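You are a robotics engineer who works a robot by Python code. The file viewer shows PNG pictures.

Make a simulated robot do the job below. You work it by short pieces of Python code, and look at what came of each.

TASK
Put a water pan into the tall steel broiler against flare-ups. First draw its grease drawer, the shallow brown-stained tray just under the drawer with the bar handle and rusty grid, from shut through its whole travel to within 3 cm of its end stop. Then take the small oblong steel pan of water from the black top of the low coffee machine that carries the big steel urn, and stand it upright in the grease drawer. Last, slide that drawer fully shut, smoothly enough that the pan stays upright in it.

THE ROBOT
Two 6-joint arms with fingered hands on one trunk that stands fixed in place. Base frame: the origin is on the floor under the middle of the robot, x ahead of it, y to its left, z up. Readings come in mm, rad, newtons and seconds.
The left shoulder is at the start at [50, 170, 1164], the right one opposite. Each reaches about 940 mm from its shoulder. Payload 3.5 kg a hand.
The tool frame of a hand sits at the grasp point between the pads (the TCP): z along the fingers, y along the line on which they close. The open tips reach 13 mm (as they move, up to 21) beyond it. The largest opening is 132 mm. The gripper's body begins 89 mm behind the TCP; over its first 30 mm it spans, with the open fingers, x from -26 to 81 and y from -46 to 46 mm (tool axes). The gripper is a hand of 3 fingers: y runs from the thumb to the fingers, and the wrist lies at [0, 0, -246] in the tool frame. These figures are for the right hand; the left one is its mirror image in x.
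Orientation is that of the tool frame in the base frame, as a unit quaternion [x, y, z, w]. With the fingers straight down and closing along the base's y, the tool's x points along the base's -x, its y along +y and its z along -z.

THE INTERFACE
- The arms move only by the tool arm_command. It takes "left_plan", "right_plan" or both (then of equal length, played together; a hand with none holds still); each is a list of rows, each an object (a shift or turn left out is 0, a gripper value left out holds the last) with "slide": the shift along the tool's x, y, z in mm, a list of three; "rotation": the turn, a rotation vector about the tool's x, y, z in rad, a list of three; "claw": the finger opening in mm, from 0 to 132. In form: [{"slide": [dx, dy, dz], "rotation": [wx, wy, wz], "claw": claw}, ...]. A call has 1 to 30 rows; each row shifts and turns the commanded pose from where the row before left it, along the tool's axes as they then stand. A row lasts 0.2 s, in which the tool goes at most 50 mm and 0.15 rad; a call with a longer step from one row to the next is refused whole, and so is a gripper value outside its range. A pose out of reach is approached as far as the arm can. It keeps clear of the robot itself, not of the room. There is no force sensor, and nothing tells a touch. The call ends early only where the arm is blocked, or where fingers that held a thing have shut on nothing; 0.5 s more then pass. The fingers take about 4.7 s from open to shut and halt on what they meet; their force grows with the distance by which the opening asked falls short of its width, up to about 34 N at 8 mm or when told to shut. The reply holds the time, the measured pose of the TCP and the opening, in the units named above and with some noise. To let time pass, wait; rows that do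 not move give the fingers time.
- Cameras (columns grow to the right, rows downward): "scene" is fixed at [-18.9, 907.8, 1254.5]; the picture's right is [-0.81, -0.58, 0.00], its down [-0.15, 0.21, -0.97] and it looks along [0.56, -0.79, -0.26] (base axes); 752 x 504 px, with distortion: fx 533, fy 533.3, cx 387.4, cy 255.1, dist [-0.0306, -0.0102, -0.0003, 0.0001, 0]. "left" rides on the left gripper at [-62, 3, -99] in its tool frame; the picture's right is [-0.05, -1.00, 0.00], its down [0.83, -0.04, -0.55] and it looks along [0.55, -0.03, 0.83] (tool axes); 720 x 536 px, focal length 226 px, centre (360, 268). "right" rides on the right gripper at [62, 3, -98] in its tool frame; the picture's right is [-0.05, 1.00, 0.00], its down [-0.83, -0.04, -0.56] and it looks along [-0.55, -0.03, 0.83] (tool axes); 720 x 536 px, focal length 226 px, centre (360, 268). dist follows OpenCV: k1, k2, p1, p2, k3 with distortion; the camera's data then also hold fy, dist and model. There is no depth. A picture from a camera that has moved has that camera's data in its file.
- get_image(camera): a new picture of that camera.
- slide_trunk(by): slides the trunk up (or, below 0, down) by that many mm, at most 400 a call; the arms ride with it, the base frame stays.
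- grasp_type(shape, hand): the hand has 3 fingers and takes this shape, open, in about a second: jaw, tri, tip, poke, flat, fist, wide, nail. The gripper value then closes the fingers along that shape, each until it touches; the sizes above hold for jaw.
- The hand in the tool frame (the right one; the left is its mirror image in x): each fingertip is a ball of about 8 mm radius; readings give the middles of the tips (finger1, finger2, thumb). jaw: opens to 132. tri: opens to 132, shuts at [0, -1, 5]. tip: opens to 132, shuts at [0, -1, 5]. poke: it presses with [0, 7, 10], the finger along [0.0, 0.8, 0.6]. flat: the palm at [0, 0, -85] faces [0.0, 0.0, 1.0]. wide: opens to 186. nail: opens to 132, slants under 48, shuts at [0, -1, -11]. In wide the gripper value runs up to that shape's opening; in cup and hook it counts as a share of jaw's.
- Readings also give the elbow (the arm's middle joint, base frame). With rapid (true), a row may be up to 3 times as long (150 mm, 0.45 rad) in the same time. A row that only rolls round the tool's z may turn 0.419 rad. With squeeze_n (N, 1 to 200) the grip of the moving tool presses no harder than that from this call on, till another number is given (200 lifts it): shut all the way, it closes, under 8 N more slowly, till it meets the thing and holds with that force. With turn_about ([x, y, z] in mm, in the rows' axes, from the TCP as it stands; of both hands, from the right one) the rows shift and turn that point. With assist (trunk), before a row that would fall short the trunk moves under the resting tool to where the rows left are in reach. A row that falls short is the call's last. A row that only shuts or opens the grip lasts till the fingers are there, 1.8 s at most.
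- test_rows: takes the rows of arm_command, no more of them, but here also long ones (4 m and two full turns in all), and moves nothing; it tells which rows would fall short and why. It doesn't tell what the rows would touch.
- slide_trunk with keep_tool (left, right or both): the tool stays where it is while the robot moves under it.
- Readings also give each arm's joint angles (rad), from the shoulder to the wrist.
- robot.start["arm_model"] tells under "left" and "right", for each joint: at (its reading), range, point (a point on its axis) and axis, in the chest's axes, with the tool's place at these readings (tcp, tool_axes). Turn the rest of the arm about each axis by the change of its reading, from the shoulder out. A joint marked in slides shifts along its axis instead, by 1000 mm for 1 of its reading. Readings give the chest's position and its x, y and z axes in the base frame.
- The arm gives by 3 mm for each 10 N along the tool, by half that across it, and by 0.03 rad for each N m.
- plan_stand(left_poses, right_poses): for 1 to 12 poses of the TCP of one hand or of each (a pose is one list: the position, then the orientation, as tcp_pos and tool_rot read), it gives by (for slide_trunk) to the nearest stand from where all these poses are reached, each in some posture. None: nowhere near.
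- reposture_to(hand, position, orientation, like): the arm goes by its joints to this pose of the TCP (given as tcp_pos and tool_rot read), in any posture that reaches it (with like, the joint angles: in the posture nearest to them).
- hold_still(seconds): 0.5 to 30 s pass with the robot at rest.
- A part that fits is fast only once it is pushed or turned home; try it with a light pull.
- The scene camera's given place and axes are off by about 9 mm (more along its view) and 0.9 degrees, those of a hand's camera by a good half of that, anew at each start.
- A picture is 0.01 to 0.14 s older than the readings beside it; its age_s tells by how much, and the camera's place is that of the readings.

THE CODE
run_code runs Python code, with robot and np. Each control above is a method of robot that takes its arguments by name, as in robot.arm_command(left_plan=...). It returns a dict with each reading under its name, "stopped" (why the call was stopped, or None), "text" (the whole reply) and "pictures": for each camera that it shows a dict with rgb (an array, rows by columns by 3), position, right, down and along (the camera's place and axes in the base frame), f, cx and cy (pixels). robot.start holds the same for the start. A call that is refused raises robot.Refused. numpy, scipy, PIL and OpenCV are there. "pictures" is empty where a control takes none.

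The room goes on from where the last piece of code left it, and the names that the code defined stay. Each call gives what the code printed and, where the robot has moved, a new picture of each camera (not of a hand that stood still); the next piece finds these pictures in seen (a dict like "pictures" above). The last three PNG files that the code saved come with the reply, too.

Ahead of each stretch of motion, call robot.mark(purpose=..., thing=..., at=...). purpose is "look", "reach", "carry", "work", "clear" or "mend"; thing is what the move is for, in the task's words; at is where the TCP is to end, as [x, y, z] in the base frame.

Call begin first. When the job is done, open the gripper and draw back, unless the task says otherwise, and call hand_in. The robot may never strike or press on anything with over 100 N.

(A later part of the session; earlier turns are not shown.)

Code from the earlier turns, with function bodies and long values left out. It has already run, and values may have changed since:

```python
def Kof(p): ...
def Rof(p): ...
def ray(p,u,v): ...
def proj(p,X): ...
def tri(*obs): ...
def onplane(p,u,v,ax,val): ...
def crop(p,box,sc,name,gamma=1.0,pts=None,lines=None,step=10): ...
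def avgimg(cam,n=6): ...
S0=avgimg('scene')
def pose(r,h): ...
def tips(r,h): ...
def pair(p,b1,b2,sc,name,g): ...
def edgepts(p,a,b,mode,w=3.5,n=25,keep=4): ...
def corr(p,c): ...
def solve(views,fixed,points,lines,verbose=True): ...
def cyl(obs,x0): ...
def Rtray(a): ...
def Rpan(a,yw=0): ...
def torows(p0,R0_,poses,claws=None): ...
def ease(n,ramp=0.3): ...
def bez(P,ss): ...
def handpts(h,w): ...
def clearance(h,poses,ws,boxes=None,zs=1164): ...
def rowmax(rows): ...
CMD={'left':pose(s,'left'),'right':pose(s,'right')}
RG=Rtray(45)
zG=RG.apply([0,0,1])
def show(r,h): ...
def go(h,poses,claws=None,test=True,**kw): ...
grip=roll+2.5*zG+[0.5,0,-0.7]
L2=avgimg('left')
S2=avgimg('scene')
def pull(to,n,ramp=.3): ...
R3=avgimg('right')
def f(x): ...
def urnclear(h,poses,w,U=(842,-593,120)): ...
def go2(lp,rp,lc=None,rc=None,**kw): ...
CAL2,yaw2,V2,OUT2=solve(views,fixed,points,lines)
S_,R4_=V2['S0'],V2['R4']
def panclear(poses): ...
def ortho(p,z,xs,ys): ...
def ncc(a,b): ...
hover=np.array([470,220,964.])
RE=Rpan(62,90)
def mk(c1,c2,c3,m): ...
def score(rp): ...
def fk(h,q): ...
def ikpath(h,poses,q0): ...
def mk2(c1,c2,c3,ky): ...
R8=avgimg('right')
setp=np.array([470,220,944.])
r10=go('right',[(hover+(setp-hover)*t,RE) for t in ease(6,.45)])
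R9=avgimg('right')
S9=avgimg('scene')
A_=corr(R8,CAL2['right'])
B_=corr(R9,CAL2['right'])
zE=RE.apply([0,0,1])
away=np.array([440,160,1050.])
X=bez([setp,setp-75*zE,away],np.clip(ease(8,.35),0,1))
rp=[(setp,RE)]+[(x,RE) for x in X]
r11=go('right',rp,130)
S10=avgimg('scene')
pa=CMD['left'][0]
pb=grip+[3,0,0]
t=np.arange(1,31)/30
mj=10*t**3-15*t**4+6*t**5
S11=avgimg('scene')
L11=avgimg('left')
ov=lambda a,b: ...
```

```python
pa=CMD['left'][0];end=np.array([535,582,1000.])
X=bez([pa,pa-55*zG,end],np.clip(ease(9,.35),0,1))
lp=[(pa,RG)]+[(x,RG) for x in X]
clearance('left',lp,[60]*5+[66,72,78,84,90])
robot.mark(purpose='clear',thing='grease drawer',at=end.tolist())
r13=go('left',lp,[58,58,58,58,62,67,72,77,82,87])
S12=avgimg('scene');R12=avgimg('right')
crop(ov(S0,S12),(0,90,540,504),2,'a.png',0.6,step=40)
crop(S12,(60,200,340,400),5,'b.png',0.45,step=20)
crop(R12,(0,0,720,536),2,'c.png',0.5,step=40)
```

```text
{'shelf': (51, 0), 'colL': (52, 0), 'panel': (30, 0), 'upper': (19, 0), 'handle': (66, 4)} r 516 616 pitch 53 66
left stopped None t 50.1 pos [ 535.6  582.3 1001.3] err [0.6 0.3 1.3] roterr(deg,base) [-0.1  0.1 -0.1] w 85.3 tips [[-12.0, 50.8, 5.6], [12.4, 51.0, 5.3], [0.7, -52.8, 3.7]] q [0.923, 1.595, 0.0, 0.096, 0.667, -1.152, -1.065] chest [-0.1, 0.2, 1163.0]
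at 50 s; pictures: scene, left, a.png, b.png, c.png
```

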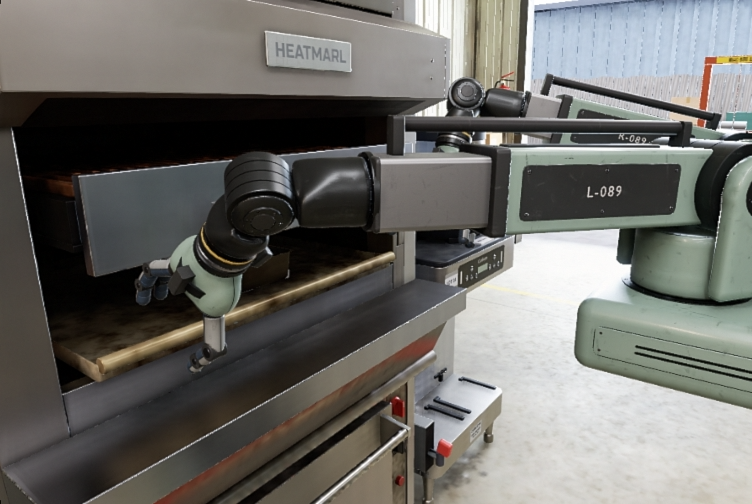

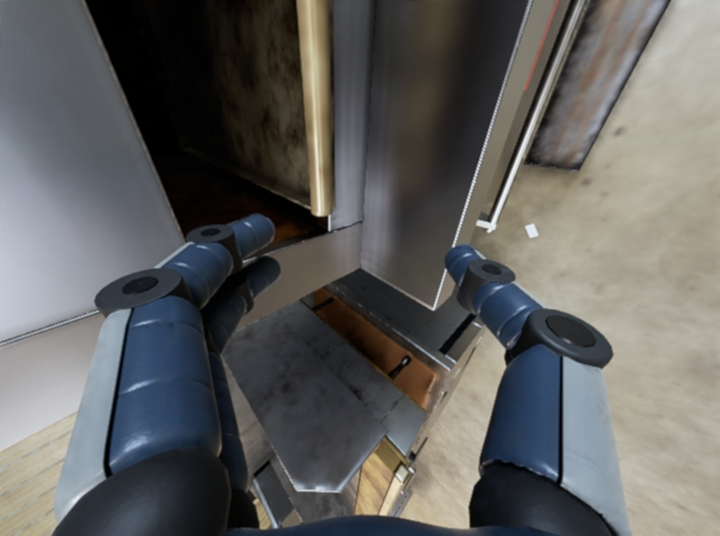

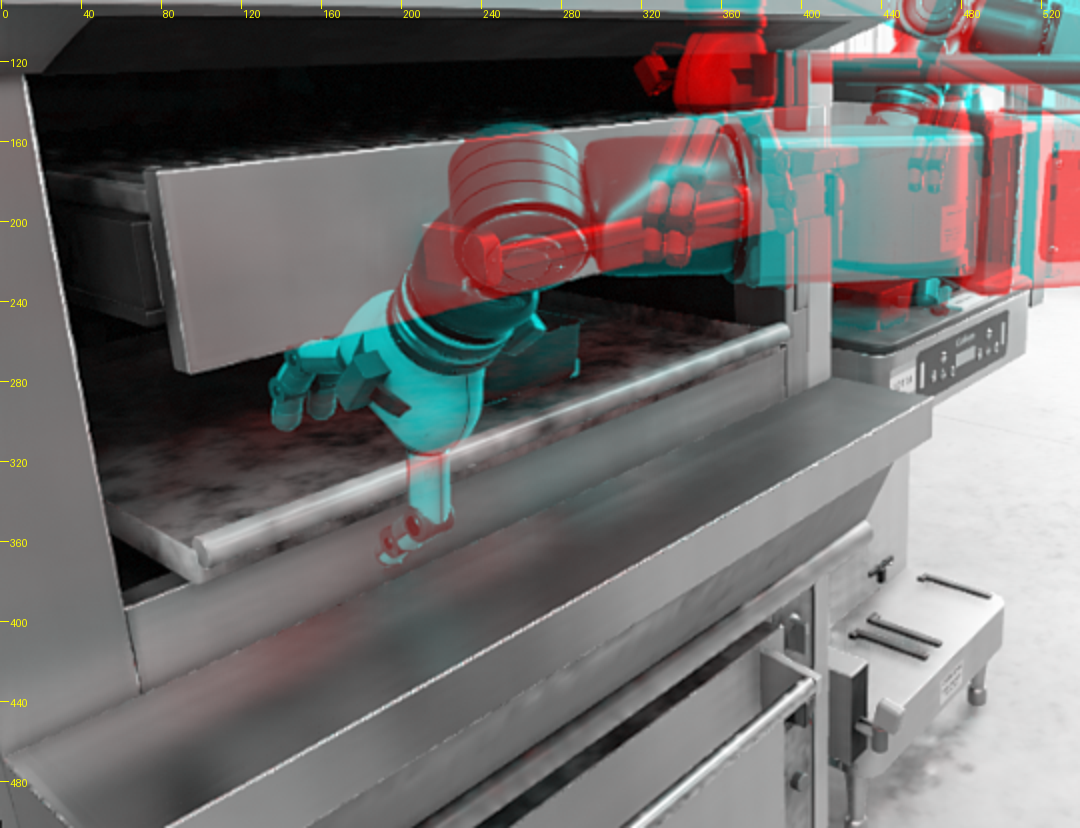

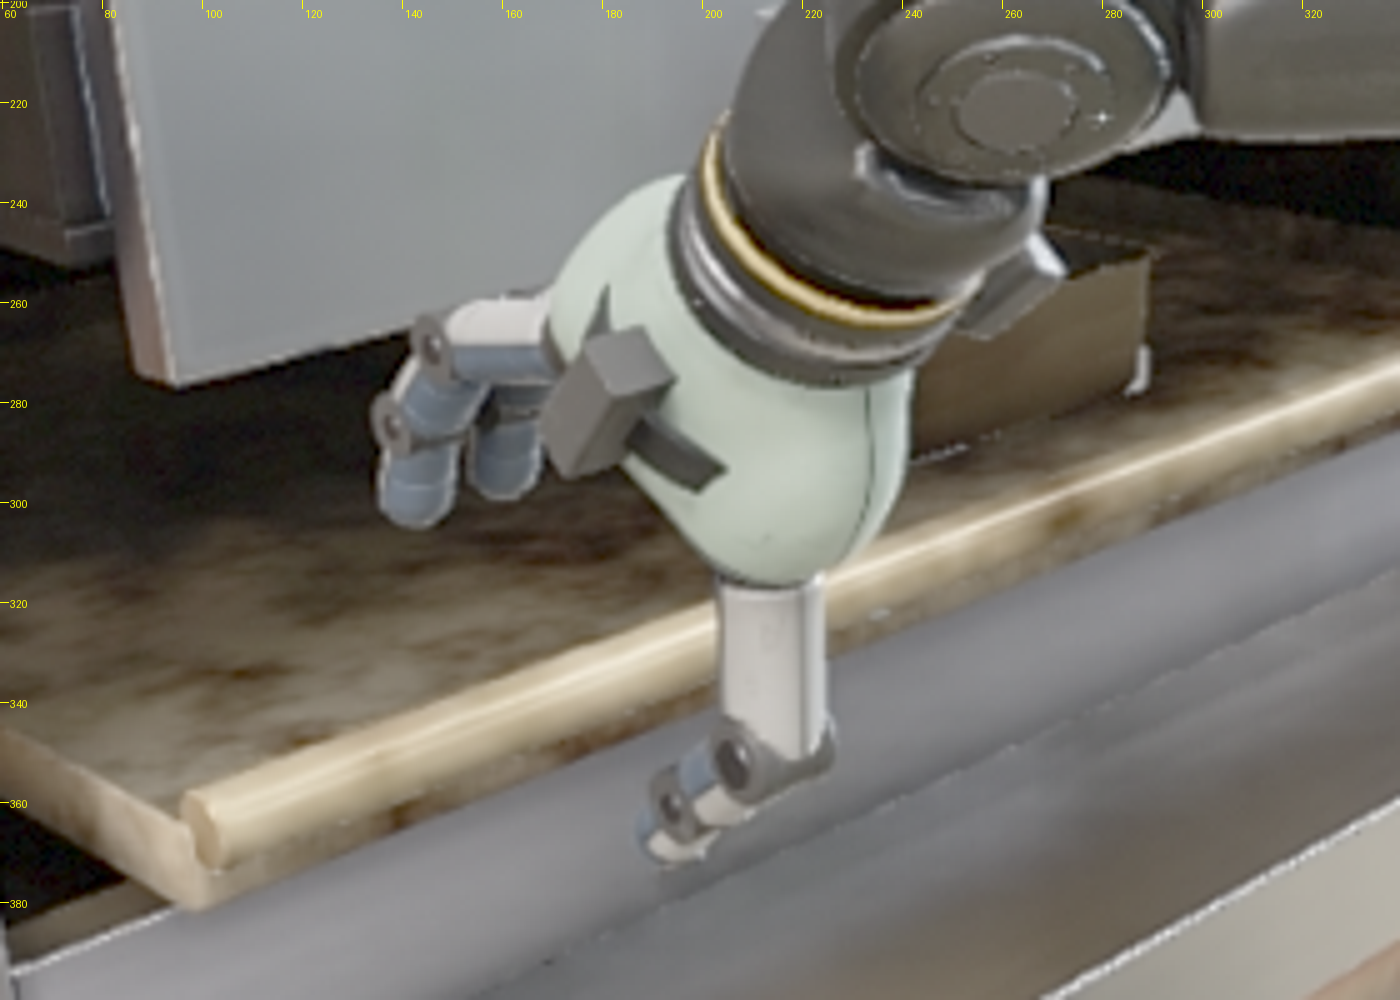

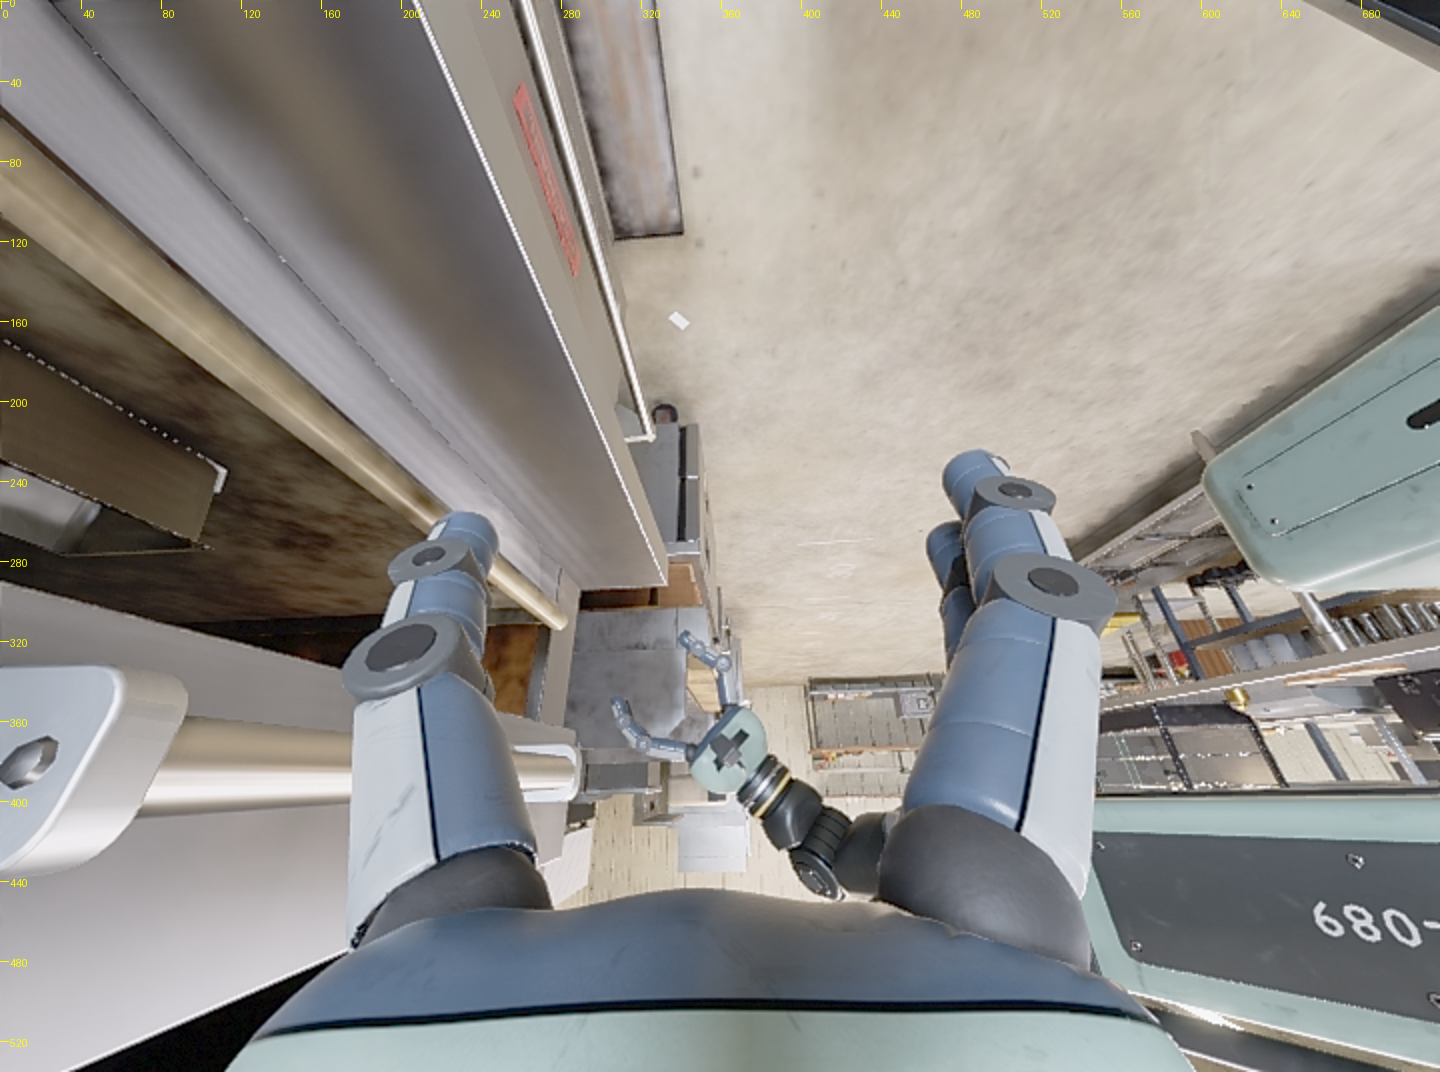

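Request:
hand_in()

```text
Handed in.
```

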